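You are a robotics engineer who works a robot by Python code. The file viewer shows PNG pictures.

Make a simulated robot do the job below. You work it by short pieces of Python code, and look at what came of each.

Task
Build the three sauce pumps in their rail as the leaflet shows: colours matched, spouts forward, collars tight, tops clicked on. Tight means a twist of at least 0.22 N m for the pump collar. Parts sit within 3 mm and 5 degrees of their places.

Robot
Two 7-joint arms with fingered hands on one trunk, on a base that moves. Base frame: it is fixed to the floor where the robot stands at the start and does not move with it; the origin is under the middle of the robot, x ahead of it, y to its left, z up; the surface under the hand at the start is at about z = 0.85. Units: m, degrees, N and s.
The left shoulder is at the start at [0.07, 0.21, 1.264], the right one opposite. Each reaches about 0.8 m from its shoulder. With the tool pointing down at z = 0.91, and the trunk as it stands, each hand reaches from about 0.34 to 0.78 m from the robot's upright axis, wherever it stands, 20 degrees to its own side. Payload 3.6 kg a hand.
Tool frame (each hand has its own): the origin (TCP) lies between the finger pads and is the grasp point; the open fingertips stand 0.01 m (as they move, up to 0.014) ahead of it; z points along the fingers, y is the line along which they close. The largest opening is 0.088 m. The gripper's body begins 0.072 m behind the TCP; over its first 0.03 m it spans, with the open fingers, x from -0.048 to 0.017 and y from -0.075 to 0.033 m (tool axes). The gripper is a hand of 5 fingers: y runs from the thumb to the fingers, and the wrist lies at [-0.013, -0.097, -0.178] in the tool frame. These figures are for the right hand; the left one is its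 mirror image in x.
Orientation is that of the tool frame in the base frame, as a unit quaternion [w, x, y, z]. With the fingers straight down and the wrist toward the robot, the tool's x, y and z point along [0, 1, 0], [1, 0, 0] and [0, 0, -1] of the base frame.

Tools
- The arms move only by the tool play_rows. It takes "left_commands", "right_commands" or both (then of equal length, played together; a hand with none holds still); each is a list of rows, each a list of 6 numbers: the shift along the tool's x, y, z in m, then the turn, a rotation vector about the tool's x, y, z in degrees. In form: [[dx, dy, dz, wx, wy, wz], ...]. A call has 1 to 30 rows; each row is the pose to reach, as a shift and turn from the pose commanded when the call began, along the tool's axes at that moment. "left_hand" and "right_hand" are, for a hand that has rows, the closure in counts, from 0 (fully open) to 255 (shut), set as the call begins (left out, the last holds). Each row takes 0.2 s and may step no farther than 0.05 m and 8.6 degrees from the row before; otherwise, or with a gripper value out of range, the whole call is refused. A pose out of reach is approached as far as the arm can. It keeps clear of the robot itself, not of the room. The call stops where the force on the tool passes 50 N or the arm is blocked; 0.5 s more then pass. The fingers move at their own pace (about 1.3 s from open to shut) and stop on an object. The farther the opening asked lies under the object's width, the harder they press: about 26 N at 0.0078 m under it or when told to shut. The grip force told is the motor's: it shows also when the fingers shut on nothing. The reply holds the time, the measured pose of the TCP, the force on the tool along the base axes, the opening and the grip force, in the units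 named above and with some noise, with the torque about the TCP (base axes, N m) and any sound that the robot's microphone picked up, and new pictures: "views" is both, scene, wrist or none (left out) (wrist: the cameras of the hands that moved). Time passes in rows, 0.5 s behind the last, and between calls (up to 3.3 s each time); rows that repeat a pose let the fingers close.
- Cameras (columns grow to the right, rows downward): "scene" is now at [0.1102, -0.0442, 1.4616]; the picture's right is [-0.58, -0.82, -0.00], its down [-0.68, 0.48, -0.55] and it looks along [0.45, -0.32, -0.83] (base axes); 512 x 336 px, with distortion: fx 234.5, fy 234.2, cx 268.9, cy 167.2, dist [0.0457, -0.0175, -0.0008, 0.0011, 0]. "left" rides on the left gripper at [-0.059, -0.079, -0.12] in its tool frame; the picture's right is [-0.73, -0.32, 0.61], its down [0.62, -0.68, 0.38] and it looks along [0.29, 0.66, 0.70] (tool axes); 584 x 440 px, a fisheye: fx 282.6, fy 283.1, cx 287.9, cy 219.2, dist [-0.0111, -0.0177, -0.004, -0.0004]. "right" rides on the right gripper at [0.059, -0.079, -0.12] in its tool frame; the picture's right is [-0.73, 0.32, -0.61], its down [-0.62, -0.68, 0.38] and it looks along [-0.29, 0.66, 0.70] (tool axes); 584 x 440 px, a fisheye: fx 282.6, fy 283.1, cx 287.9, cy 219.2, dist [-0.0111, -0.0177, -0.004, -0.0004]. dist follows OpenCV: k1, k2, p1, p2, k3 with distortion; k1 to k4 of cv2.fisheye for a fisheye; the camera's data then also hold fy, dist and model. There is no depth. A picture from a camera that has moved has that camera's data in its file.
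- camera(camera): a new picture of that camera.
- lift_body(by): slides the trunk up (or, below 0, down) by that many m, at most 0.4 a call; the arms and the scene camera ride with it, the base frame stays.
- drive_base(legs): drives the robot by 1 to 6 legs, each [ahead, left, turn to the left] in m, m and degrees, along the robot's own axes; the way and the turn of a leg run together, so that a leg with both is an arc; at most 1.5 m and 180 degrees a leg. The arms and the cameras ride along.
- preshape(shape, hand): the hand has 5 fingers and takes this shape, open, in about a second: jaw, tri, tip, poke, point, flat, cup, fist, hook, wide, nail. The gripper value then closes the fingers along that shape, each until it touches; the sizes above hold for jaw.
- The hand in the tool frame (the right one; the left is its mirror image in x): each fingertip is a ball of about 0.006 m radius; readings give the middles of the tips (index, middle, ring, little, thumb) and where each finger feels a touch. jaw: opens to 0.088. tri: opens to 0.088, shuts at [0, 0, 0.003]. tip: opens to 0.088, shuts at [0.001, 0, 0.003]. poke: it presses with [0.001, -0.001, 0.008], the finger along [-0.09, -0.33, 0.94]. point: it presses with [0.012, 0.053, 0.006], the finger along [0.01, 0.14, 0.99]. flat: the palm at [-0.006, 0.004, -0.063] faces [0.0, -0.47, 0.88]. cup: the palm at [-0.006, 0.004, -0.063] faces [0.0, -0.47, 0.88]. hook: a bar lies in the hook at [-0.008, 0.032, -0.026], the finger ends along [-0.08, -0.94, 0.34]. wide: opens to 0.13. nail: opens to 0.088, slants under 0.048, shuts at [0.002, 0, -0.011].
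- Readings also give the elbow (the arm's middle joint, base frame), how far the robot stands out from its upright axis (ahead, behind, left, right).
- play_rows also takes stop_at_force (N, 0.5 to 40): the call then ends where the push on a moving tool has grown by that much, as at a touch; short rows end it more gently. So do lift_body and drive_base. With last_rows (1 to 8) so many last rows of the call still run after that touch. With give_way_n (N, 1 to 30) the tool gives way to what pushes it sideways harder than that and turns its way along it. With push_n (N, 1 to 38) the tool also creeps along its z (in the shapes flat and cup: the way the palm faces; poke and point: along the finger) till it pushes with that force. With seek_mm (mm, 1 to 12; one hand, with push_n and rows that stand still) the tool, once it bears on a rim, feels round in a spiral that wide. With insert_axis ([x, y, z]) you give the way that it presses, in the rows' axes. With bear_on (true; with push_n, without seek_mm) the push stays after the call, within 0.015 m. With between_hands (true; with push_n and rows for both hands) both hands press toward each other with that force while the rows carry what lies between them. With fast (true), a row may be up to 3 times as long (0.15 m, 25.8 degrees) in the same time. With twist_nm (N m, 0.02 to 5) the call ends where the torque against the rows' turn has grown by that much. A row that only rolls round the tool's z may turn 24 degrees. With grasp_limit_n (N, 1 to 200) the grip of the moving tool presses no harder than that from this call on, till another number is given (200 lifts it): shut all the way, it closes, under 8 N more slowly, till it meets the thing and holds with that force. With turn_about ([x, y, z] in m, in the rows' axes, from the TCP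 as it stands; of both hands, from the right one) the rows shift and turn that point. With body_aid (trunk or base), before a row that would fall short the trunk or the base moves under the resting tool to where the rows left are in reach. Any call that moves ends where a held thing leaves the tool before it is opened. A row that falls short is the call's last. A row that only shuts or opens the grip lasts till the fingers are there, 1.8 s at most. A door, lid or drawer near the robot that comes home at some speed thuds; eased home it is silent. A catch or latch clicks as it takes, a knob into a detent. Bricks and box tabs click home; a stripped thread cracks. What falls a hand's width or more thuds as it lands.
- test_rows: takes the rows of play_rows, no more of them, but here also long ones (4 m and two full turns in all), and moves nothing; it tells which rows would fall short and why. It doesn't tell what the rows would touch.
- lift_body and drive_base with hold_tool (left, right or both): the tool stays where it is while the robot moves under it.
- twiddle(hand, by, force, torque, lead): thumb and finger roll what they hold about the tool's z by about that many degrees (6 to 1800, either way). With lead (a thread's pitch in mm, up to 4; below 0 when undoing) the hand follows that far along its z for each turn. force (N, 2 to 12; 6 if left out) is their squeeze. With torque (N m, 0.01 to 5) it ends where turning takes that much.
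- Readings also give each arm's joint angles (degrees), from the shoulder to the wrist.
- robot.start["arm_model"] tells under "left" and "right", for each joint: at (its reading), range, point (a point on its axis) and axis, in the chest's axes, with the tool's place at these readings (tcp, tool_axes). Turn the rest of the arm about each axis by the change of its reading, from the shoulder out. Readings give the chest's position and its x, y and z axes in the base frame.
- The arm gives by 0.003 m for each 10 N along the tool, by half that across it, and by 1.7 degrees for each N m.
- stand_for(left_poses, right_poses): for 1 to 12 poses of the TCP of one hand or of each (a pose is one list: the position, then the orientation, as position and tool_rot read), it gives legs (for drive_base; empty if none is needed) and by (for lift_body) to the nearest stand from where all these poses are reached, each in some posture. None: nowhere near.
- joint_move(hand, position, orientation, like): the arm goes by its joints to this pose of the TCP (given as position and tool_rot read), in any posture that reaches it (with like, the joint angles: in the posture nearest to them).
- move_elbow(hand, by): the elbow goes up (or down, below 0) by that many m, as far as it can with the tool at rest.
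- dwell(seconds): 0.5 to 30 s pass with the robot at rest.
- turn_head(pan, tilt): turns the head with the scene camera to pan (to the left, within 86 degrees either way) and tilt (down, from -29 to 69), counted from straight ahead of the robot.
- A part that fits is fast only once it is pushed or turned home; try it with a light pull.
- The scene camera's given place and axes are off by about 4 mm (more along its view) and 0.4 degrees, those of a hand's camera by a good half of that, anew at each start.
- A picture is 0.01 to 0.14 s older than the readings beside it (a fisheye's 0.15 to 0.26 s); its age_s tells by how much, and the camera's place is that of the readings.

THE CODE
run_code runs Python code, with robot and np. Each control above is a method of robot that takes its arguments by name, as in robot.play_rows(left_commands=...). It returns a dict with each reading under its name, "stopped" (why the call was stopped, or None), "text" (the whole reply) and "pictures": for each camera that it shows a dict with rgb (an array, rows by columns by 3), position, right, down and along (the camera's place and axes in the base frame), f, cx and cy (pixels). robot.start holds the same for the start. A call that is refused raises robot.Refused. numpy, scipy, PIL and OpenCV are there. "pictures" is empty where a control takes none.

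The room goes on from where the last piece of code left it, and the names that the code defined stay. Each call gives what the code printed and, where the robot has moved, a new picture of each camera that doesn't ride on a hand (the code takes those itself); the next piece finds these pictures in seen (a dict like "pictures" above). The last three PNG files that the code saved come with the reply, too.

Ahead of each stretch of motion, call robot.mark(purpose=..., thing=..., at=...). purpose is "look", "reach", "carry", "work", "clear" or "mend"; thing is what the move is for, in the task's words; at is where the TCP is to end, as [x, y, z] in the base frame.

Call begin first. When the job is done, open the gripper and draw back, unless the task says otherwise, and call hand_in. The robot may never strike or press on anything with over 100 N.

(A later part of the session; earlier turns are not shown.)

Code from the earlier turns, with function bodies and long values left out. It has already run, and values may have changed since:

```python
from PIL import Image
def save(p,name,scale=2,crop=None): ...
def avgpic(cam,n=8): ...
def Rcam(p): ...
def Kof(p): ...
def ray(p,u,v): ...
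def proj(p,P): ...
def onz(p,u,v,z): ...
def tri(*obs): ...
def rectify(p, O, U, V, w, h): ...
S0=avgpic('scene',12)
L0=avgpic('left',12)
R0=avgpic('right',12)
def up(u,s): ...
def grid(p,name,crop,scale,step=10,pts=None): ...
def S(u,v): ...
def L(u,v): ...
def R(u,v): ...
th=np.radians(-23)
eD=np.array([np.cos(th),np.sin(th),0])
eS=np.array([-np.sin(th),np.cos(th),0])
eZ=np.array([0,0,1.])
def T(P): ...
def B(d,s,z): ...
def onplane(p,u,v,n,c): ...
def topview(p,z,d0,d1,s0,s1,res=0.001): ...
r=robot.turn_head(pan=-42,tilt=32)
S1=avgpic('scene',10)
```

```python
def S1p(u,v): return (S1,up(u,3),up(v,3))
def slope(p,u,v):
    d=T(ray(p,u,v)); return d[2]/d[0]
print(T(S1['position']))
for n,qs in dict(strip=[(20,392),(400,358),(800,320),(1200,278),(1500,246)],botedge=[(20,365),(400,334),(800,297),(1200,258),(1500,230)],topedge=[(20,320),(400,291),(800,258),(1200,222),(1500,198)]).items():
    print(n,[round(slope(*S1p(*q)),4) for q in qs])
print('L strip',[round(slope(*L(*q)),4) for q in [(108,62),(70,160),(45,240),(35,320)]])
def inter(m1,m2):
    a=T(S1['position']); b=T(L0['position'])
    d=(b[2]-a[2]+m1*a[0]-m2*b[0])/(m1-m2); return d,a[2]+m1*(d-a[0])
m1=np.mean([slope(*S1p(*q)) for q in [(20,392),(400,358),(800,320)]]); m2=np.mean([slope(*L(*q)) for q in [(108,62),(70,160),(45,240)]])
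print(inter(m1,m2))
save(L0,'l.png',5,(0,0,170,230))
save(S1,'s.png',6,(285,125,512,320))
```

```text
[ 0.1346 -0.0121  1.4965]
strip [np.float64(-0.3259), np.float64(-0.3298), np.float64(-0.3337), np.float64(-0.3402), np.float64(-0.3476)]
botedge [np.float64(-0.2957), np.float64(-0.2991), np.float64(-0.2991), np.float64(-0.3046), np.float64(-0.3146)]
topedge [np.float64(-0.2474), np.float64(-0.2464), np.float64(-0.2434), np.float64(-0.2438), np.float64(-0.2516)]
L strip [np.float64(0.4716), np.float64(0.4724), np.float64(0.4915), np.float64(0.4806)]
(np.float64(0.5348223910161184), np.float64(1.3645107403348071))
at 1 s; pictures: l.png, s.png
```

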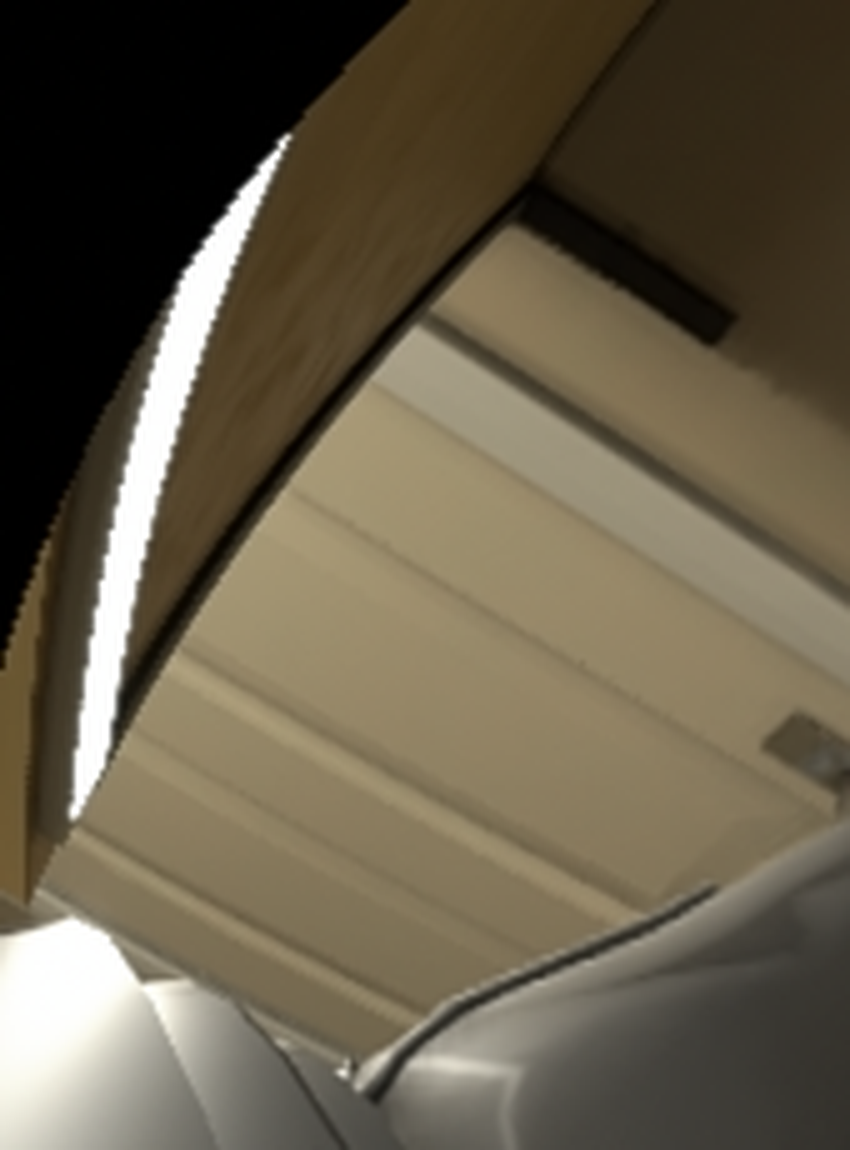

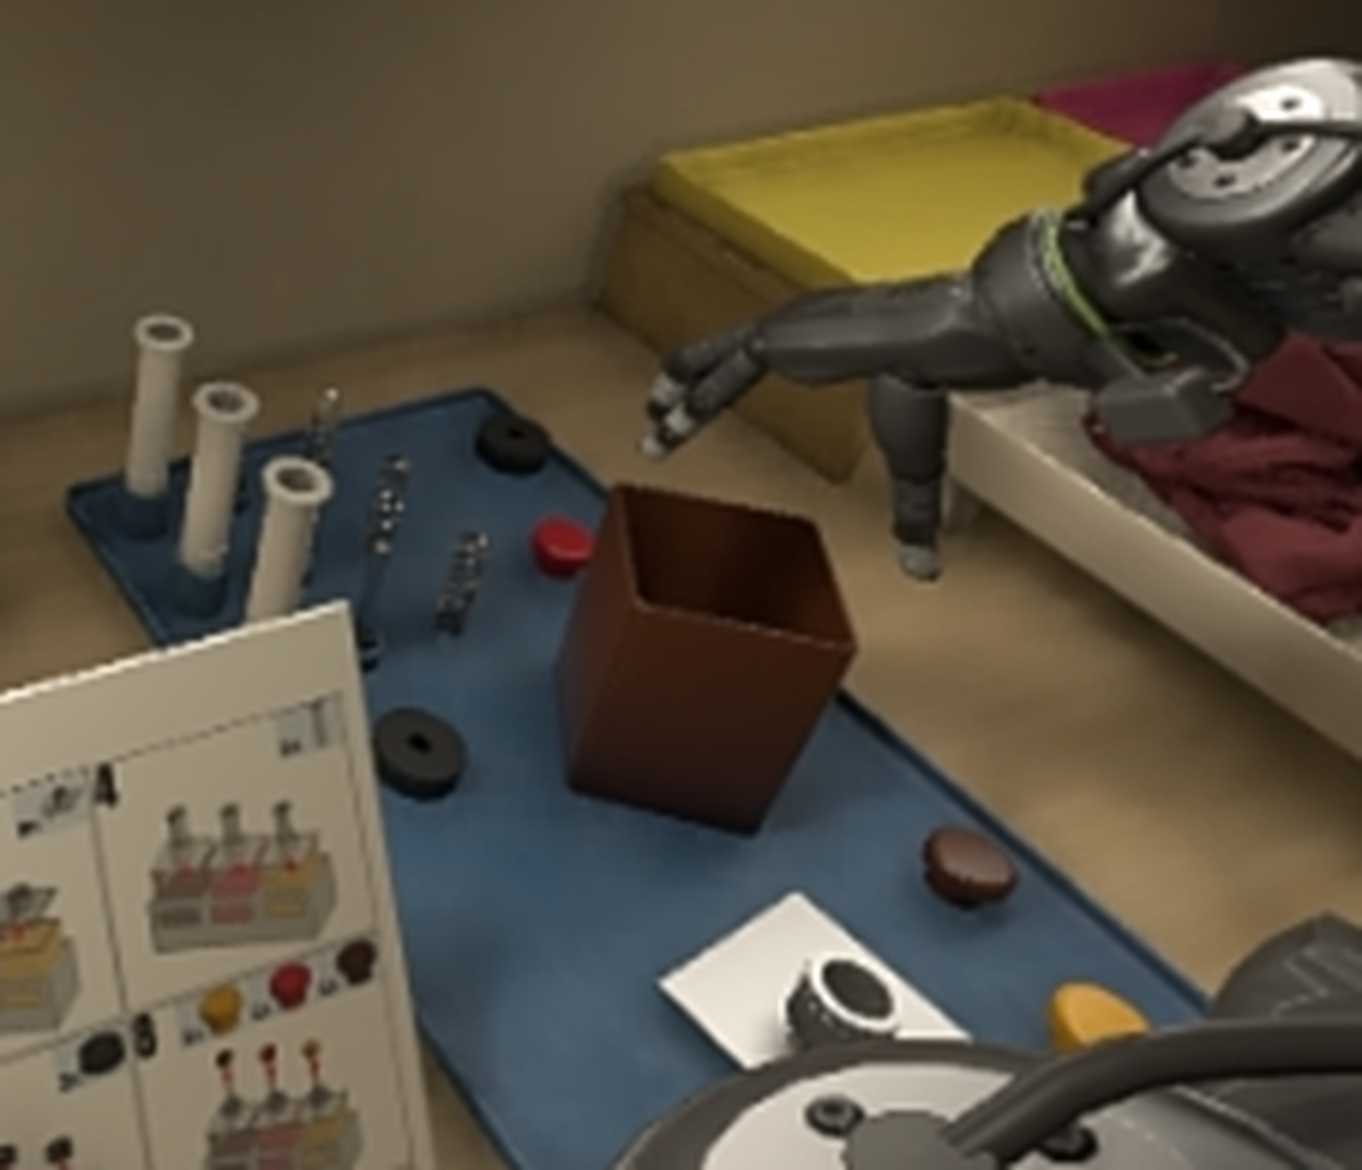

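```python
from scipy.spatial.transform import Rotation as Rot, Slerp
from scipy.optimize import least_squares
AM=robot.start['arm_model']
last=r
def q2R(q): return Rot.from_quat([q[1],q[2],q[3],q[0]]).as_matrix()
def R2q(Rm): q=Rot.from_matrix(Rm).as_quat(); return [float(q[3]),float(q[0]),float(q[1]),float(q[2])]
def rotm(a,t):
    a=a/np.linalg.norm(a); K=np.array([[0,-a[2],a[1]],[a[2],0,-a[0]],[-a[1],a[0],0]]); return np.eye(3)+np.sin(t)*K+(1-np.cos(t))*K@K
def fk(h,q):
    m=AM[h]; Rm=np.eye(3); t=np.zeros(3); pts=[]; axs=[]
    for i in range(7):
        p=np.array(m['point'][i]); a=np.array(m['axis'][i],float)
        pts.append(Rm@p+t); axs.append(Rm@a)
        Ri=rotm(a,np.radians(q[i]-m['at'][i])); t=Rm@(p-Ri@p)+t; Rm=Rm@Ri
    return Rm@np.array(m['tcp'])+t, Rm@np.array(m['tool_axes']).T, np.array(pts), np.array(axs)
for h in ['left','right']:
    P,Rm,pts,axs=fk(h,AM[h]['at']); print(h,np.linalg.norm(pts[3]-pts[1]),np.linalg.norm(pts[5]-pts[3]),np.linalg.norm(pts[5]-pts[1]), Rm.T@(pts[5]-P), Rm.T@axs[6])
    q=list(AM[h]['at']); 
    for e in [2,20,40,60,80]:
        q[3]=e; pts=fk(h,q)[2]; print(e,round(np.linalg.norm(pts[5]-pts[1]),3),end='; ')
def Rdown(yaw):  # yaw (deg) of tool y in the table frame, 0 = toward the wall, + to the left
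    y=np.cos(np.radians(yaw))*eD+np.sin(np.radians(yaw))*eS; z=-eZ; return np.array([np.cross(y,z),y,z]).T
def rel(P0,R0_,P,Rm):
    return list(map(float,np.r_[R0_.T@(P-P0),np.degrees(Rot.from_matrix(R0_.T@Rm).as_rotvec())]))
P0=np.array(last['right_position']); Rr=q2R(last['right_tool_rot'])
t=robot.test_rows(right_commands=[rel(P0,Rr,B(0.51,-0.6,1.02),Rdown(-37)),rel(P0,Rr,B(0.51,-0.6,0.97),Rdown(-37)),rel(P0,Rr,B(0.58,-0.55,1.13),Rdown(-20)),rel(P0,Rr,B(0.7,-0.3,1.12),Rdown(4)),rel(P0,Rr,B(0.72,0.04,1.1),Rdown(4)),rel(P0,Rr,B(0.72,0.04,0.97),Rdown(4))])
print(); print(t)
```

```text
left 0.3081144267962797 0.2926551896003213 0.3678871294296662 [ 0.0126 -0.0969 -0.1778] [-0.     -0.6018 -0.7987]
2 0.599; 20 0.599; 40 0.582; 60 0.547; 80 0.496; right 0.308087584949475 0.2926580940278263 0.44750088268069366 [-0.0126 -0.0969 -0.1778] [-0.      0.6018  0.7986]
2 0.599; 20 0.599; 40 0.582; 60 0.547; 80 0.496; 
{'stopped': None, 'text': 'right hand would fall short: row 5, 6 (row 5: joint 1, 2 at its end (1 is at the shoulder); short by 0.009 m and 0.0 degrees; another posture of the arm reaches the last pose; with body_aid the robot looks for a place from which the rows are in reach)\nright fingertips at the last pose, as now bent (base frame): [[0.725, -0.255, 0.969], [0.722, -0.269, 0.968], [0.717, -0.282, 0.971], [0.711, -0.294, 0.987], [0.63, -0.228, 0.97]]', 'right hand would fall short': 'row 5, 6 (row 5: joint 1, 2 at its end (1 is at the shoulder); short by 0.009 m and 0.0 degrees; another posture of the arm reaches the last pose; with body_aid the robot looks for a place from which the rows are in reach)', 'right fingertips at the last pose, as now bent (base frame)': [[0.725, -0.255, 0.969], [0.722, -0.269, 0.968], [0.717, -0.282, 0.971], [0.711, -0.294, 0.987],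 [0.63, -0.228, 0.97]], 'pictures': {}}
at 1 s; pictures: scene
```

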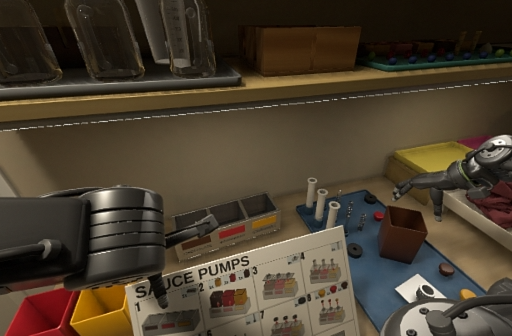

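```python
def enh(p,gamma=0.7):
    q=dict(p); q['rgb']=(255*(p['rgb']/255.)**gamma).astype(np.uint8); return q
grid(enh(S0),'a.png',(390,90,470,170),12)
grid(enh(S1),'b.png',(368,195,438,270),12)
grid(enh(R0),'c.png',(175,255,335,385),8)
```

```text
at 1 s; pictures: a.png, b.png, c.png
```

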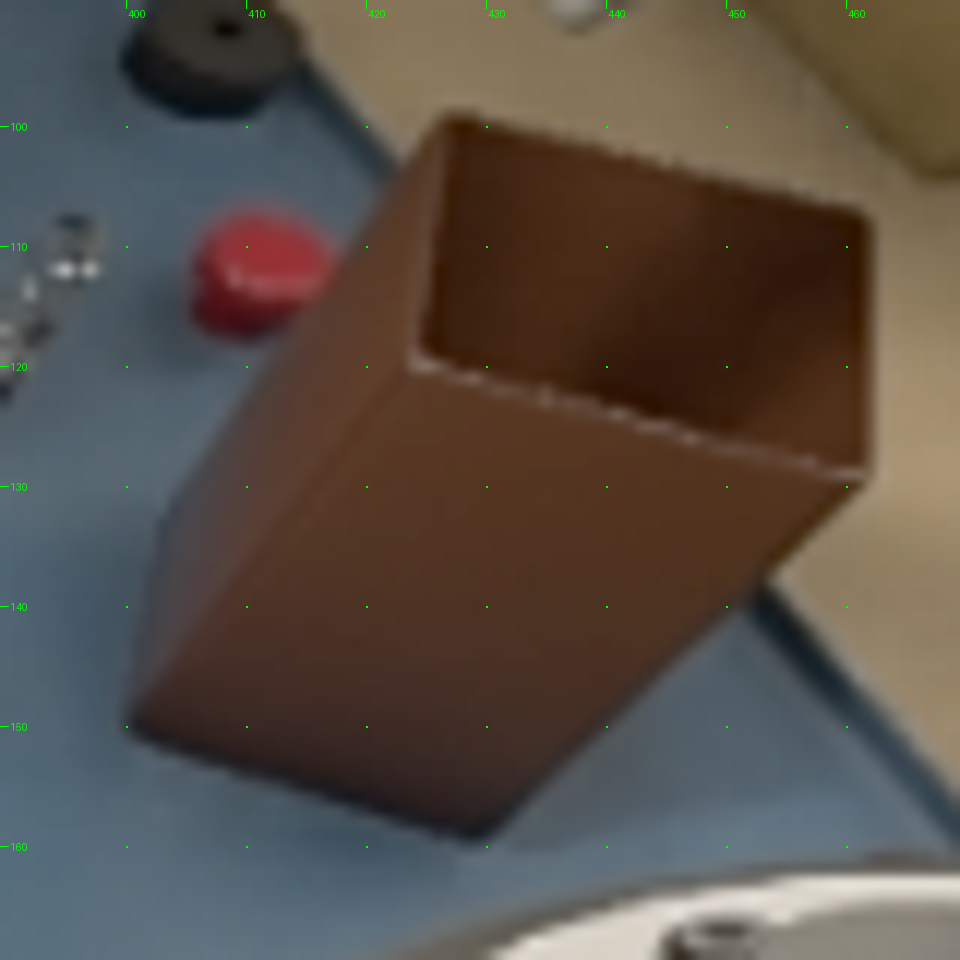

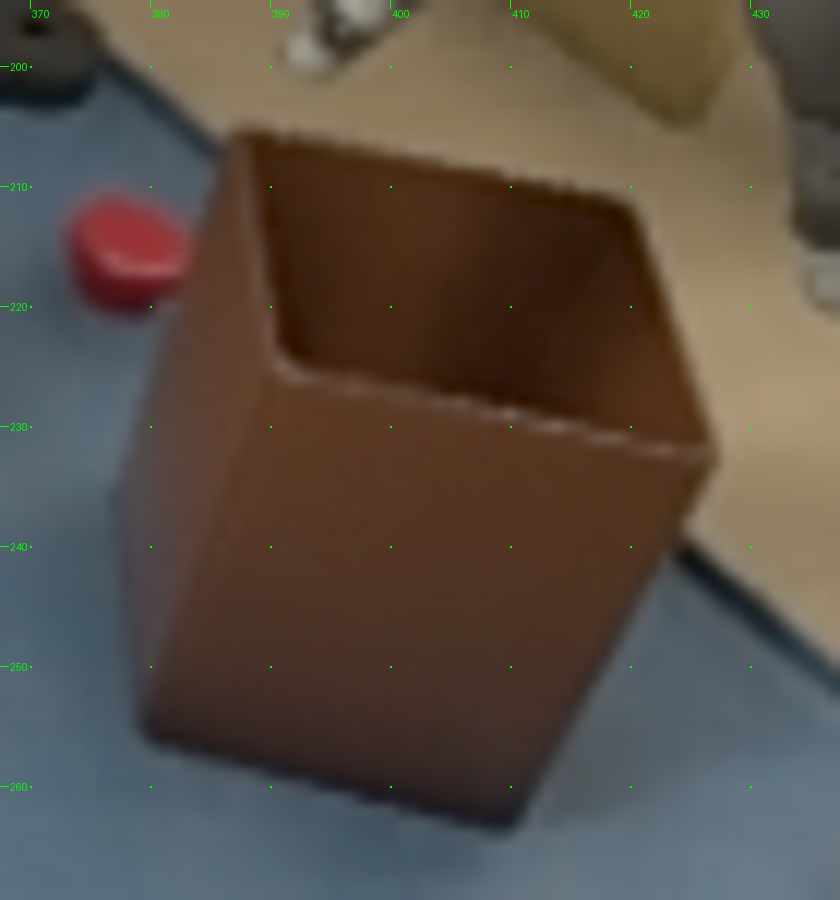

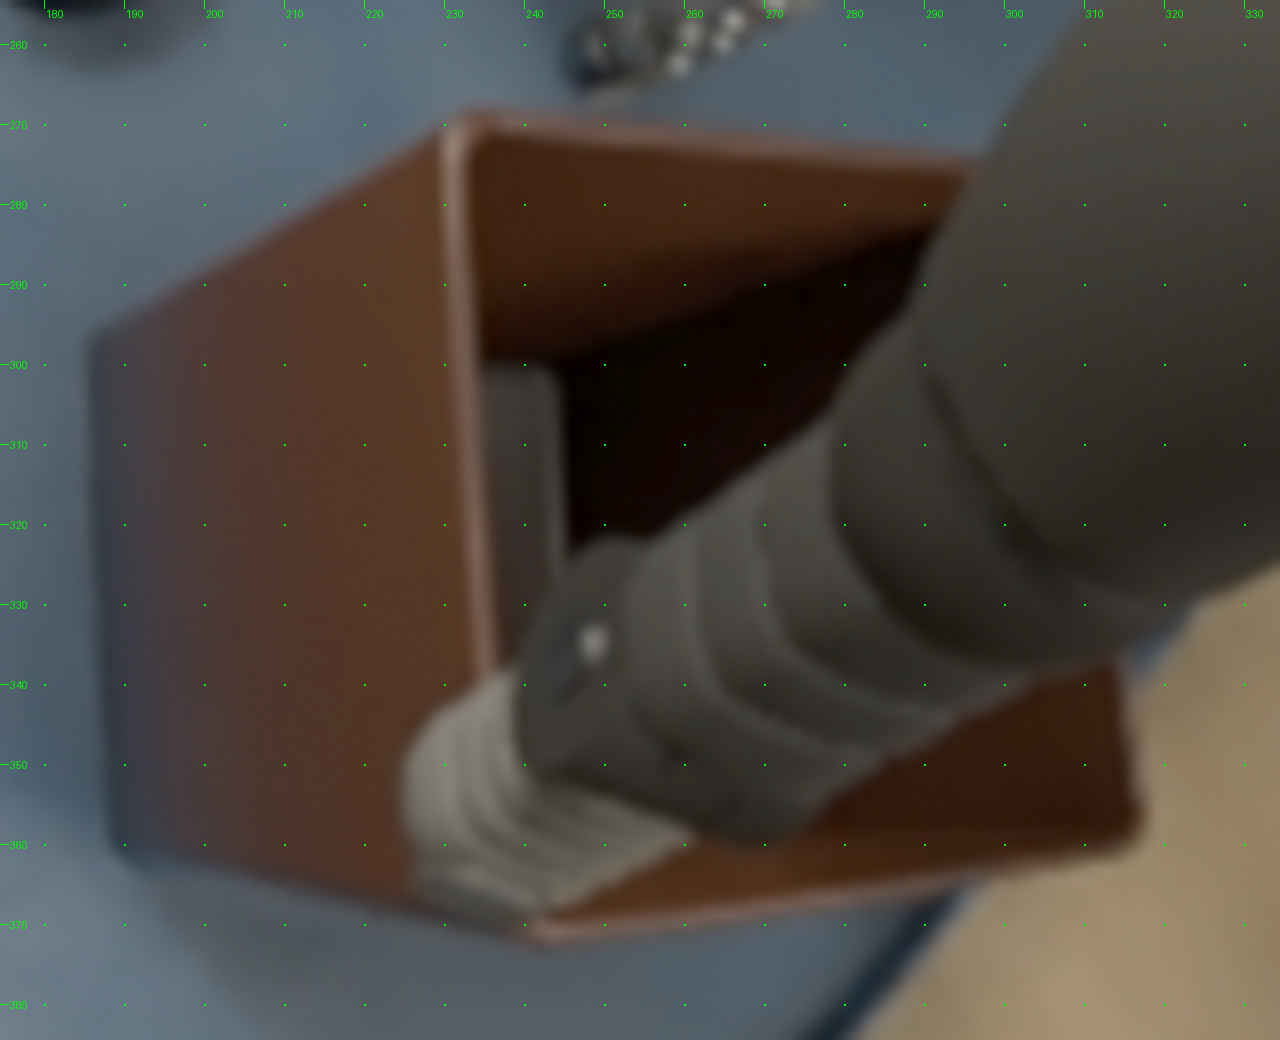

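```python
grid(enh(L0),'a.png',(335,25,545,185),7)
grid(enh(R0),'b.png',(130,0,280,125),8)
grid(enh(S1),'c.png',(165,185,290,270),11)
```

```text
at 1 s; pictures: a.png, b.png, c.png
```

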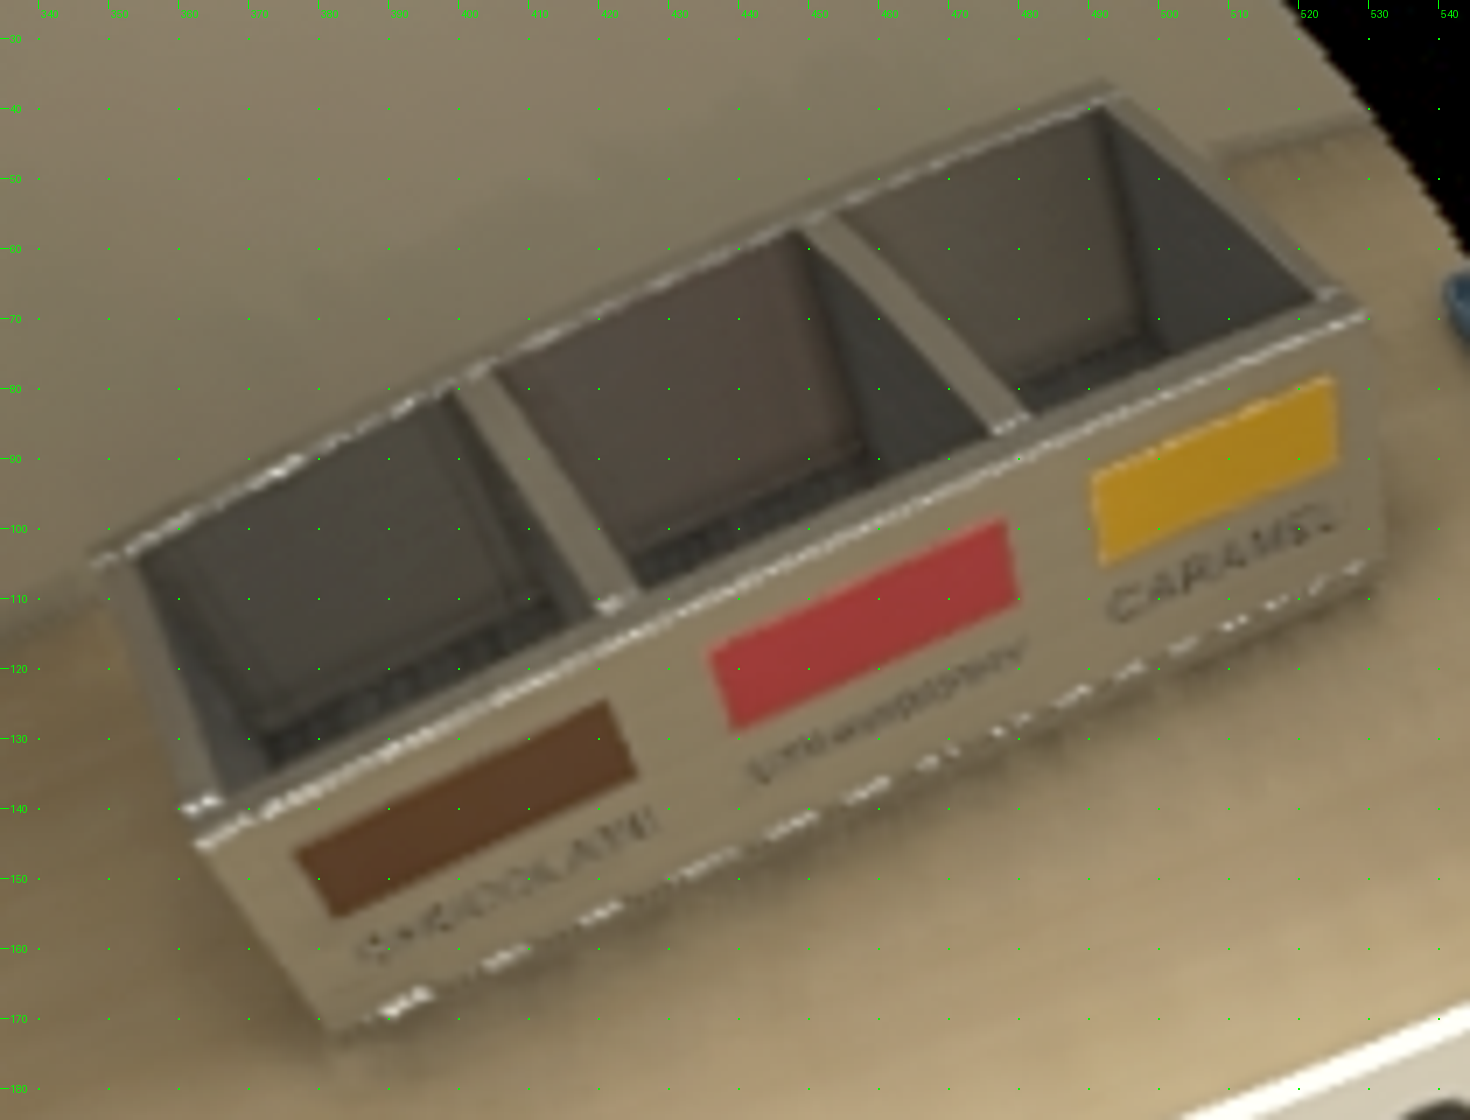

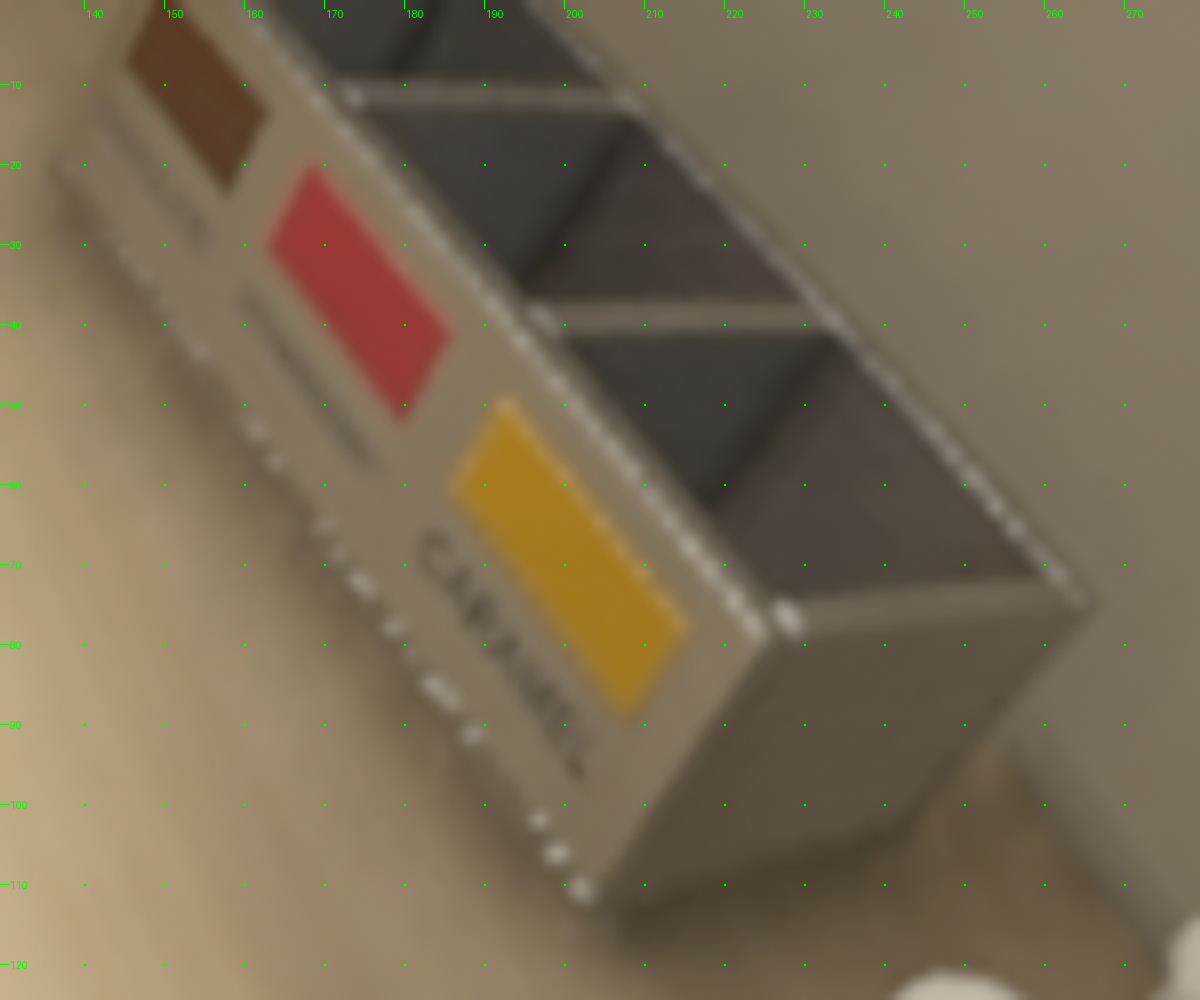

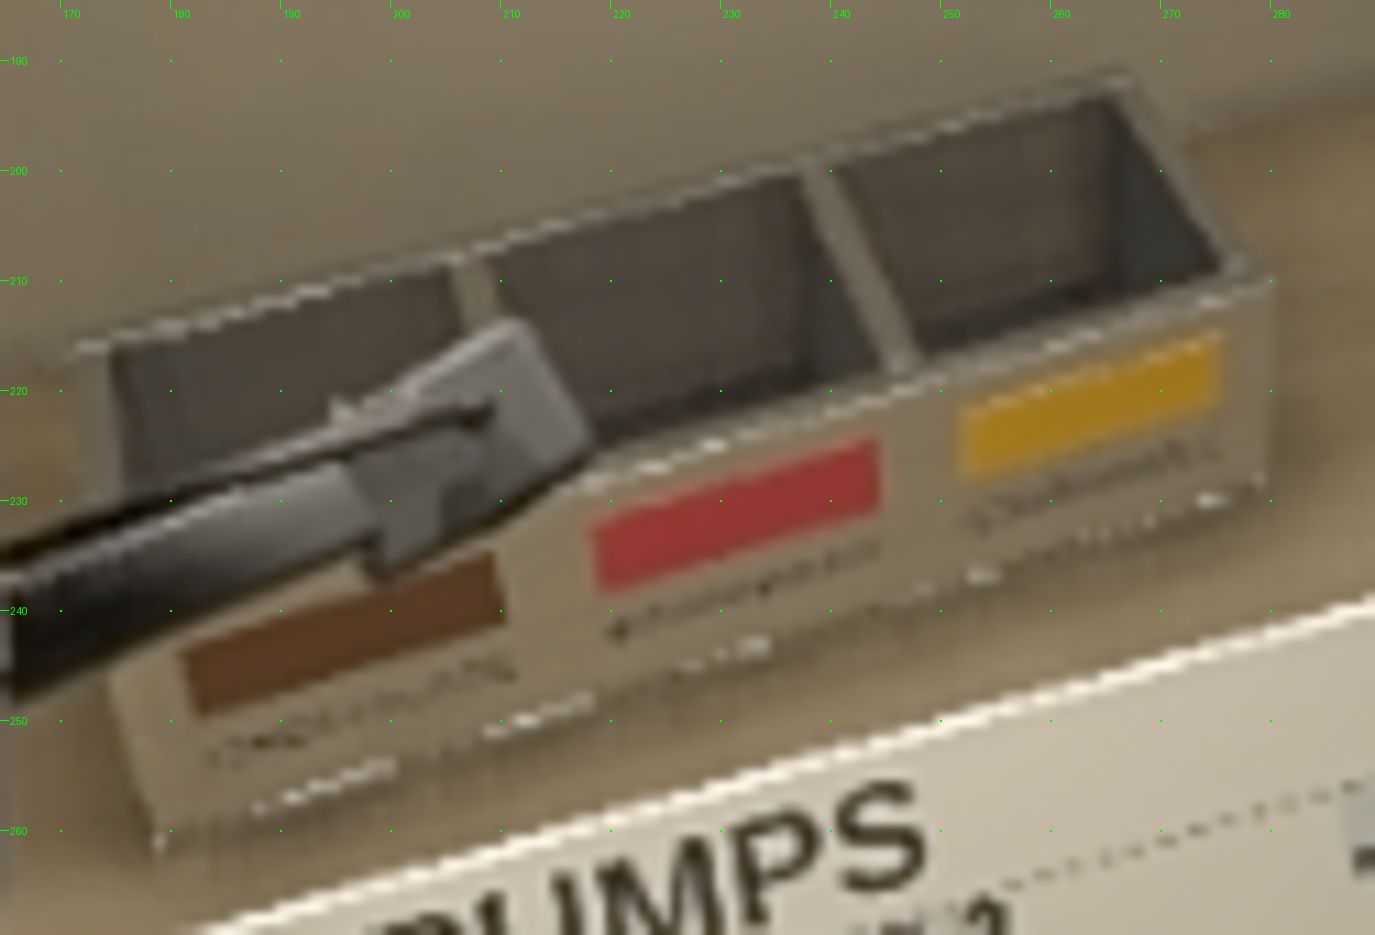

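```python
PICS={}
def reg(name,p,cam): p['cam']=cam; p['name']=name; PICS[name]=p; return p
reg('S0',S0,'scene'); reg('S1',S1,'scene'); reg('L0',L0,'left'); reg('R0',R0,'right')
PAR={}; PRI={}
def par(n,v,sig=None):
    PAR[n]=float(v); PRI[n]=(float(v),sig)
for c,(st,sa,sr) in dict(scene=(0.003,0.005,0.3),left=(0.0018,0.003,0.2),right=(0.0018,0.003,0.2)).items():
    for k,s in zip(['tx','ty','tz','rx','ry','rz'],[st,st,sa]+[np.radians(sr)]*3): par(c+'.'+k,0,s)
def cor(p,Pm=None):
    Pm=Pm or PAR; c=p['cam']; Rc=p.setdefault('_R',Rcam(p))
    t=np.array([Pm[c+'.'+k] for k in ['tx','ty','tz']]); w=np.array([Pm[c+'.'+k] for k in ['rx','ry','rz']])
    Rn=Rc@Rot.from_rotvec(w).as_matrix(); pos=p['position']+Rc@t
    st=p.get('stand')
    if st and st+'.x' in Pm:
        Rs=rotm(eZ,Pm[st+'.a']); Rn=Rs@Rn; pos=Rs@pos+np.array([Pm[st+'.x'],Pm[st+'.y'],Pm.get(st+'.z',0)])
    q=dict(p); q.pop('_R'); q['position']=pos; q['right'],q['down'],q['along']=Rn.T; return q
OBS=[]  # (pic, fn(Pm)->Nx3, uv Nx2, normals or None, sigma, tag)
def addobs(p,fn,uv,sig=0.5,nrm=None,tag=''): OBS.append((p,fn,np.array(uv,float),nrm,sig,tag))
def zp(crop,s,pts): return [(crop[0]+x/s-.5,crop[1]+y/s-.5) for x,y in pts]
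def solve(names=None,obs=None,verbose=True):
    names=names or list(PAR); obs=OBS if obs is None else obs
    def res(x,split=False):
        Pm=dict(PAR); Pm.update(zip(names,x)); out=[]; cache={}
        for p,fn,uv,nrm,sig,tag in obs:
            if p is None: out.append(np.atleast_1d(fn(Pm))/sig); continue
            if p['name'] not in cache: cache[p['name']]=cor(p,Pm)
            e=proj(cache[p['name']],fn(Pm))-uv
            out.append(((e*nrm).sum(1) if nrm is not None else e.ravel())/sig)
        if split: return out
        out.append(np.array([(Pm[n]-PRI[n][0])/PRI[n][1] for n in names if PRI[n][1]]))
        return np.concatenate(out)
    x0=np.array([PAR[n] for n in names])
    s=least_squares(res,x0,loss='soft_l1',f_scale=1.5,x_scale=0.001)
    PAR.update(zip(names,map(float,s.x)))
    try: sd=np.sqrt(np.diag(np.linalg.pinv(s.jac.T@s.jac)))
    except Exception: sd=np.zeros(len(names))
    if verbose:
        print(' '.join(f"{(o[0] or {}).get('name','-')}:{o[5]}={np.sqrt(np.mean(e**2))*o[4]:.2f}" for o,e in zip(obs,res(s.x,True))))
        print('; '.join(f"{n}={PAR[n]:.4f}({d*1000:.1f})" for n,d in zip(names,sd)))
    return dict(zip(names,sd))
def frame(Pm,n):
    a=th+Pm[n+'.a']; return B(Pm[n+'.d'],Pm[n+'.s'],0), np.array([np.cos(a),np.sin(a),0]), np.array([-np.sin(a),np.cos(a),0])
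def loc(Pm,n,L):
    o,f,l=frame(Pm,n); L=np.atleast_2d(np.array(L,float)); return o+L[:,:1]*f+L[:,1:2]*l+L[:,2:3]*eZ
for n,v in dict(d=0.73,s=-0.07,a=0.07,p=0.107,w=0.049,b=0.049,h=0.953,lw=0.04,l1=0.94,l0=0.91,lf=0.056).items(): par('rail.'+n,v)
def lab(Pm,i,c): # slot i 0..2 (left to right); c in TL,TR,BR,BL
    return [-Pm['rail.lf'],(1-i)*Pm['rail.p']+(1 if c[1]=='L' else -1)*Pm['rail.lw'],Pm['rail.l1'] if c[0]=='T' else Pm['rail.l0']]
def pock(Pm,i,c):
    return [(1 if c[0]=='B' else -1)*Pm['rail.b'],(1-i)*Pm['rail.p']+(1 if c[1]=='L' else -1)*Pm['rail.w'],Pm['rail.h']]
def railobs(p,crop,s,f,d,sig,tag):
    keys=list(d); addobs(p,lambda Pm,keys=keys,f=f: loc(Pm,'rail',[f(Pm,int(k[0]),k[1:]) for k in keys]),zp(crop,s,[d[k] for k in keys]),sig,tag=tag)
railobs(L0,(335,25),7,lab,{'0TL':(292,850),'0TR':(607,698),'0BR':(639,775),'0BL':(335,920),'1TL':(706,653),'1TR':(1004,517),'1BR':(1021,602),'1BL':(734,733),'2TL':(1088,474),'2TR':(1333,374),'2BR':(1338,463),'2BL':(1101,568)},0.35,'lab')
railobs(L0,(335,25),7,pock,{'0BL':(135,563),'0BR':(453,395),'0FR':(594,612),'0FL':(225,793),'1BL':(492,372),'1BR':(800,230),'1FR':(992,435),'1FL':(644,590),'2BL':(836,215),'2BR':(1103,104),'2FR':(1316,296),'2FL':(1035,415)},0.6,'pock')
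railobs(R0,(130,0),8,lab,{'0TR':(270,113),'0BR':(228,196),'0BL':(125,62),'1TL':(312,161),'1TR':(454,335),'1BR':(403,425),'1BL':(267,245),'2TL':(506,396),'2TR':(691,626),'2BR':(627,718),'2BL':(450,488)},0.4,'lab')
railobs(R0,(130,0),8,pock,{'2BL':(838,333),'2BR':(1047,580),'2FR':(775,600),'2FL':(562,335),'1BL':(635,115),'1BR':(808,303),'1FR':(527,302),'1FL':(368,108)},0.7,'pock')
railobs(S1,(165,185),11,lab,{'0TL':(178,650),'0TR':(495,551),'0BR':(507,624),'0BL':(198,719),'1TL':(587,524),'1TR':(880,436),'1BR':(881,511),'1BL':(600,595),'2TL':(956,410),'2TR':(1222,333),'2BR':(1222,404),'2BL':(962,482)},0.35,'lab')
railobs(S1,(165,185),11,pock,{'0BL':(110,353),'0BR':(452,268),'1BL':(490,258),'1BR':(800,175),'1FR':(885,370),'2BL':(832,168),'2BR':(1110,96),'2FR':(1222,272),'2FL':(922,358)},0.5,'pock')
for n,v in dict(d=0.51,s=-0.6,a=-0.65,z0=0.853).items(): par('jb.'+n,v)
par('jar.w',0.0465); par('jar.b',0.0465); par('jar.h',0.135)
def jarc(Pm,n,c): # c: t/b, F/B, L/R
    return [(1 if c[1]=='B' else -1)*Pm['jar.b'],(1 if c[2]=='L' else -1)*Pm['jar.w'],Pm[n+'.z0']+(Pm['jar.h'] if c[0]=='t' else 0)]
def jarobs(p,n,crop,s,d,sig=0.6):
    keys=list(d); addobs(p,lambda Pm,keys=keys,n=n: loc(Pm,n,[jarc(Pm,n,k) for k in keys]),zp(crop,s,[d[k] for k in keys]),sig,tag=n)
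jarobs(S0,'jb',(390,90),12,dict(tBL=(440,108),tBR=(875,212),tFR=(872,484),tFL=(408,368),bFL=(120,734),bFR=(487,847),bBL=(160,520)))
jarobs(S1,'jb',(368,195),12,dict(tBL=(230,123),tBR=(634,200),tFR=(724,462),tFL=(276,378),bFL=(135,744),bFR=(516,838),bBL=(110,495)))
jarobs(R0,'jb',(175,255),8,dict(tFL=(437,108),tBR=(1152,850),bFL=(83,333),bFR=(110,863)),0.8)
solve();
grid(enh(S0),'a.png',(65,130,190,280),8)
grid(enh(S0),'b.png',(195,70,315,140),11)
```

```text
L0:lab=0.21 L0:pock=0.32 R0:lab=0.21 R0:pock=0.38 S1:lab=0.20 S1:pock=0.20 S0:jb=0.47 S1:jb=0.37 R0:jb=1.04
scene.tx=0.0016(2.5); scene.ty=0.0004(2.2); scene.tz=0.0066(2.1); scene.rx=-0.0029(3.2); scene.ry=0.0006(3.1); scene.rz=-0.0043(2.0); left.tx=-0.0004(1.6); left.ty=0.0017(1.8); left.tz=0.0023(2.5); left.rx=-0.0027(3.5); left.ry=-0.0006(2.8); left.rz=0.0016(2.6); right.tx=0.0021(2.0); right.ty=-0.0004(1.6); right.tz=-0.0017(2.3); right.rx=0.0024(3.0); right.ry=0.0009(2.9); right.rz=0.0107(2.6); rail.d=0.7288(3.7); rail.s=-0.0700(2.1); rail.a=0.0673(3.2); rail.p=0.1092(0.7); rail.w=0.0484(0.4); rail.b=0.0469(0.5); rail.h=0.9506(3.3); rail.lw=0.0417(0.3); rail.l1=0.9376(3.3); rail.l0=0.9085(3.4); rail.lf=0.0594(0.8); jb.d=0.4916(2.9); jb.s=-0.5600(2.6); jb.a=-0.6272(7.8); jb.z0=0.8589(4.1); jar.w=0.0452(0.5); jar.b=0.0448(0.8); jar.h=0.1373(1.7)
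at 1 s; pictures: a.png, b.png
```

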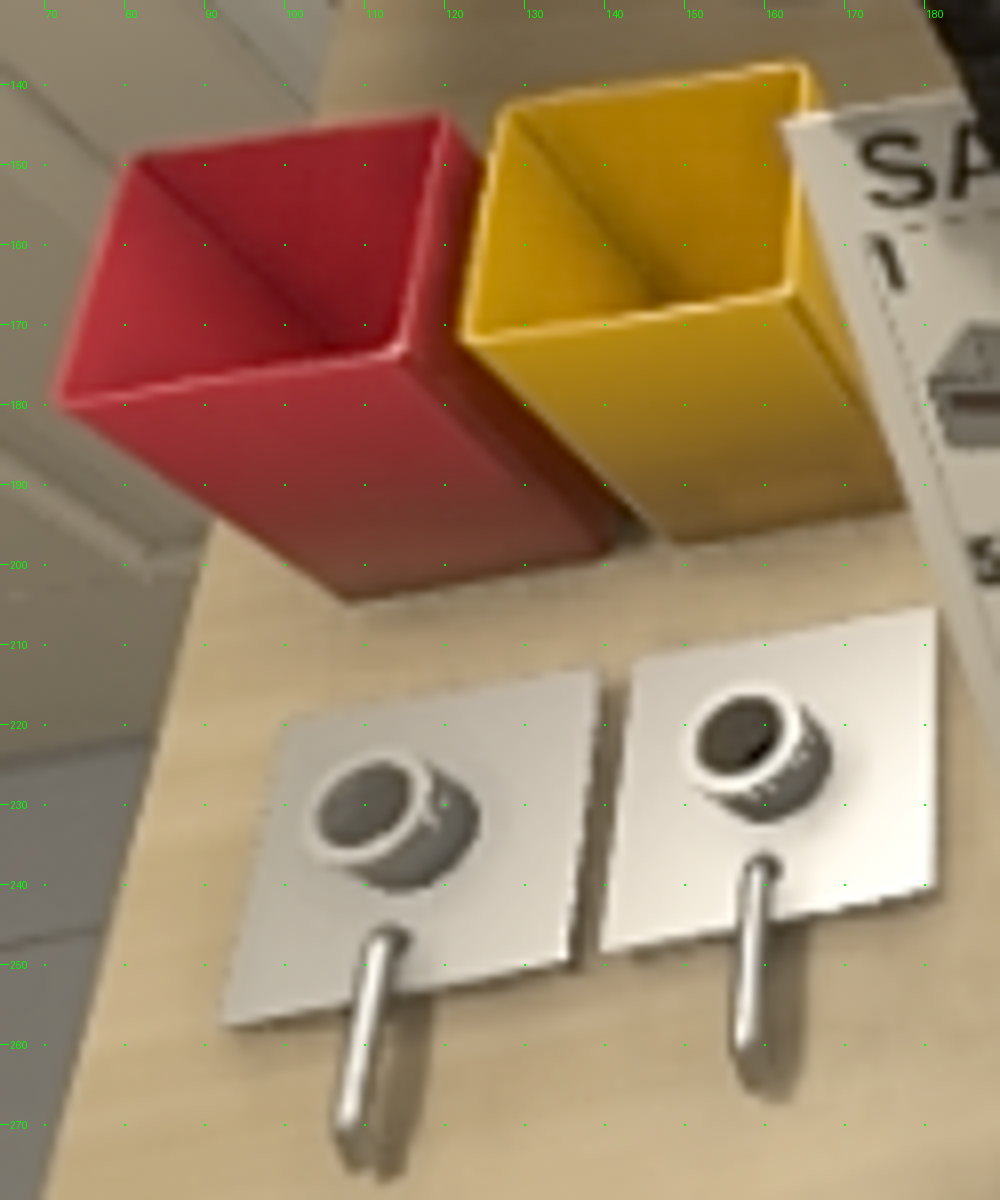

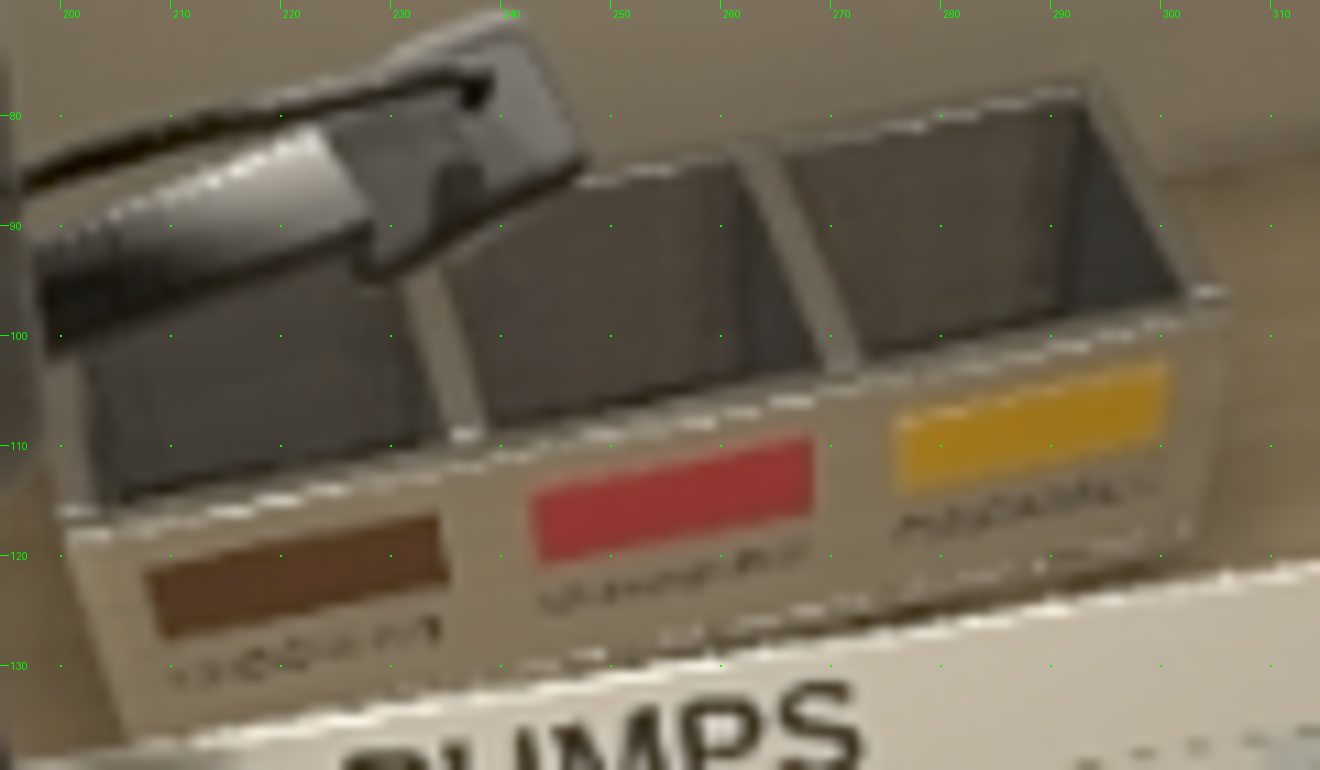

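```python
railobs(S0,(195,70),11,lab,{'0TL':(142,570),'0TR':(438,512),'0BR':(452,583),'0BL':(162,642),'1TL':(529,491),'1TR':(813,433),'1BR':(816,511),'1BL':(540,568),'2TL':(892,416),'2TR':(1169,362),'2BR':(1166,436),'2BL':(900,494)},0.35,'lab')
for n,v in dict(d=0.53,s=0.34,a=0).items(): par('jr.'+n,v)
for n,v in dict(d=0.53,s=0.235,a=0).items(): par('jy.'+n,v)
par('jr.z0',0.85,0.003); par('jy.z0',0.85,0.003)
jarobs(S0,'jr',(65,130),8,dict(tBL=(128,155),tBR=(449,110),tFR=(407,355),tFL=(53,409),bFL=(343,606),bFR=(606,560)))
jarobs(S0,'jy',(65,130),8,dict(tBL=(500,103),tBR=(809,58),tFR=(797,293),tFL=(459,345),bFL=(676,546)))
addobs(None,lambda Pm:[Pm['jr.z0']-Pm['jy.z0'],(Pm['jb.z0']-Pm['jy.z0']-0.004)/4,Pm['jar.w']-Pm['jar.b']],[0],0.0004,tag='tie')
solve();
def chest(rd): return np.array(rd['chest position']), np.array(rd['chest axes']).T
def ik(h,P,Rm,C,q0,elbz=None,w=0.05):
    Cp,CR=C; lo,hi=np.array(AM[h]['range']).T; q0=np.clip(q0,lo+.01,hi-.01)
    def f(q):
        p,R_,pts,_=fk(h,q); p=Cp+CR@p; R_=CR@R_
        e=list((p-P)*10)+list(Rot.from_matrix(R_.T@Rm).as_rotvec())
        if elbz is not None: e.append(w*((Cp+CR@pts[3])[2]-elbz))
        return np.r_[e,1e-5*(q-q0)]
    s=least_squares(f,q0,bounds=(lo,hi)); p,R_,pts,_=fk(h,s.x)
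    return s.x,np.linalg.norm(Cp+CR@p-P),(CR@pts.T).T+Cp
C=chest(last)
q=np.array([54,60,-85,60,0,40,100.])
for tgt,yaw in [((0.492,-0.56,1.05),-36),((0.492,-0.56,0.98),-36),((0.50,-0.55,1.17),-36),((0.62,-0.38,1.12),-10),((0.727,0.039,1.1),4),((0.727,0.039,0.975),4)]:
    for ez in [1.18,1.24,1.3]:
        q,e,pts=ik('right',B(*tgt),Rdown(yaw),C,q,ez); print(tgt,ez,q.round(0),round(e,4),T(pts[3]),T(pts[5]))
```

```text
L0:lab=0.21 L0:pock=0.32 R0:lab=0.21 R0:pock=0.39 S1:lab=0.20 S1:pock=0.21 S0:jb=0.51 S1:jb=0.39 R0:jb=1.03 S0:lab=0.23 S0:jr=0.57 S0:jy=0.48 -:tie=0.00
scene.tx=0.0014(2.2); scene.ty=0.0006(1.9); scene.tz=0.0060(0.9); scene.rx=-0.0039(2.8); scene.ry=-0.0014(2.4); scene.rz=-0.0055(1.1); left.tx=-0.0007(1.5); left.ty=0.0023(2.0); left.tz=0.0035(2.3); left.rx=-0.0054(4.0); left.ry=-0.0011(2.8); left.rz=0.0001(2.4); right.tx=0.0025(2.1); right.ty=0.0001(1.5); right.tz=-0.0011(2.0); right.rx=0.0025(2.9); right.ry=0.0004(2.8); right.rz=0.0079(2.0); rail.d=0.7301(3.2); rail.s=-0.0682(1.8); rail.a=0.0708(2.4); rail.p=0.1097(0.5); rail.w=0.0486(0.3); rail.b=0.0470(0.4); rail.h=0.9480(2.5); rail.lw=0.0419(0.2); rail.l1=0.9351(2.4); rail.l0=0.9058(2.5); rail.lf=0.0597(0.7); jb.d=0.4942(2.3); jb.s=-0.5619(2.1); jb.a=-0.6255(7.0); jb.z0=0.8547(2.2); jar.w=0.0457(0.3); jar.b=0.0457(0.4); jar.h=0.1380(1.1); jr.d=0.5239(2.8); jr.s=0.3345(2.7); jr.a=-0.0091(11.2); jy.d=0.5233(2.8); jy.s=0.2262(2.4); jy.a=-0.0048(13.5); jr.z0=0.8507(2.0); jy.z0=0.8507(1.9)
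(0.492, -0.56, 1.05) 1.18 [ 118.  127. -104.   99.   55.  -69.   33.] 0.0 [ 0.1216 -0.4625  1.182 ] [ 0.4062 -0.5132  1.2278]
(0.492, -0.56, 1.05) 1.24 [ 98. 124. -99.  99.  62. -58.  41.] 0.0 [ 0.1166 -0.4722  1.2395] [ 0.4062 -0.5132  1.2278]
(0.492, -0.56, 1.05) 1.3 [ 75. 123. -92.  99.  69. -46.  47.] 0.0 [ 0.1254 -0.4719  1.2995] [ 0.4062 -0.5132  1.2278]
(0.492, -0.56, 0.98) 1.18 [ 116.  127. -116.   95.   52.  -56.   39.] 0.0 [ 0.119  -0.462   1.1808] [ 0.4062 -0.5132  1.1578]
(0.492, -0.56, 0.98) 1.24 [  96.  122. -111.   95.   57.  -46.   48.] 0.0 [ 0.128  -0.4732  1.2395] [ 0.4062 -0.5132  1.1578]
(0.492, -0.56, 0.98) 1.3 [  70.  118. -102.   95.   61.  -34.   60.] 0.0 [ 0.1532 -0.4726  1.2992] [ 0.4062 -0.5132  1.1578]
(0.5, -0.55, 1.17) 1.18 [103. 119. -80.  98.  65. -81.  34.] 0.0 [ 0.1431 -0.4739  1.2415] [ 0.4142 -0.5032  1.3478]
(0.5, -0.55, 1.17) 1.24 [103. 119. -80.  98.  65. -81.  34.] 0.0 [ 0.1431 -0.4739  1.2415] [ 0.4142 -0.5032  1.3478]
(0.5, -0.55, 1.17) 1.3 [ 79. 123. -71.  98.  75. -69.  38.] 0.0 [ 0.1272 -0.472   1.2994] [ 0.4142 -0.5032  1.3478]
(0.62, -0.38, 1.12) 1.18 [ 160.  107. -138.  100.   58.  -81.   28.] 0.0 [ 0.2597 -0.4431  1.1878] [ 0.5223 -0.3755  1.2978]
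(0.62, -0.38, 1.12) 1.24 [ 123.  101. -111.  100.   66.  -71.   34.] 0.0 [ 0.2477 -0.4567  1.2375] [ 0.5223 -0.3755  1.2978]
(0.62, -0.38, 1.12) 1.3 [ 60. 102. -60. 100.  74. -59.  38.] 0.0 [ 0.2416 -0.4581  1.2964] [ 0.5223 -0.3755  1.2978]
(0.727, 0.039, 1.1) 1.18 [ 76.  34. -62.  72.  44. -81.  50.] 0.0 [ 0.4491 -0.2     1.2125] [0.6311 0.0197 1.2778]
(0.727, 0.039, 1.1) 1.24 [ 83.  36. -75.  72.  51. -76.  55.] 0.0 [ 0.4515 -0.2081  1.2395] [0.6312 0.0197 1.2778]
(0.727, 0.039, 1.1) 1.3 [  99.   36. -103.   72.   67.  -65.   62.] 0.0 [ 0.4503 -0.2094  1.299 ] [0.6312 0.0197 1.2778]
(0.727, 0.039, 0.975) 1.18 [ 71.  34. -77.  67.  43. -64.  59.] 0.0 [ 0.4419 -0.2017  1.1811] [0.6312 0.0197 1.1528]
(0.727, 0.039, 0.975) 1.24 [  86.   34. -106.   67.   58.  -54.   69.] 0.0 [ 0.4529 -0.1958  1.2389] [0.6312 0.0197 1.1528]
(0.727, 0.039, 0.975) 1.3 [ 101.   26. -137.   67.   75.  -39.   78.] 0.0 [ 0.4533 -0.1613  1.2986] [0.6312 0.0197 1.1528]
at 1 s; pictures: none, as the robot has not moved
```

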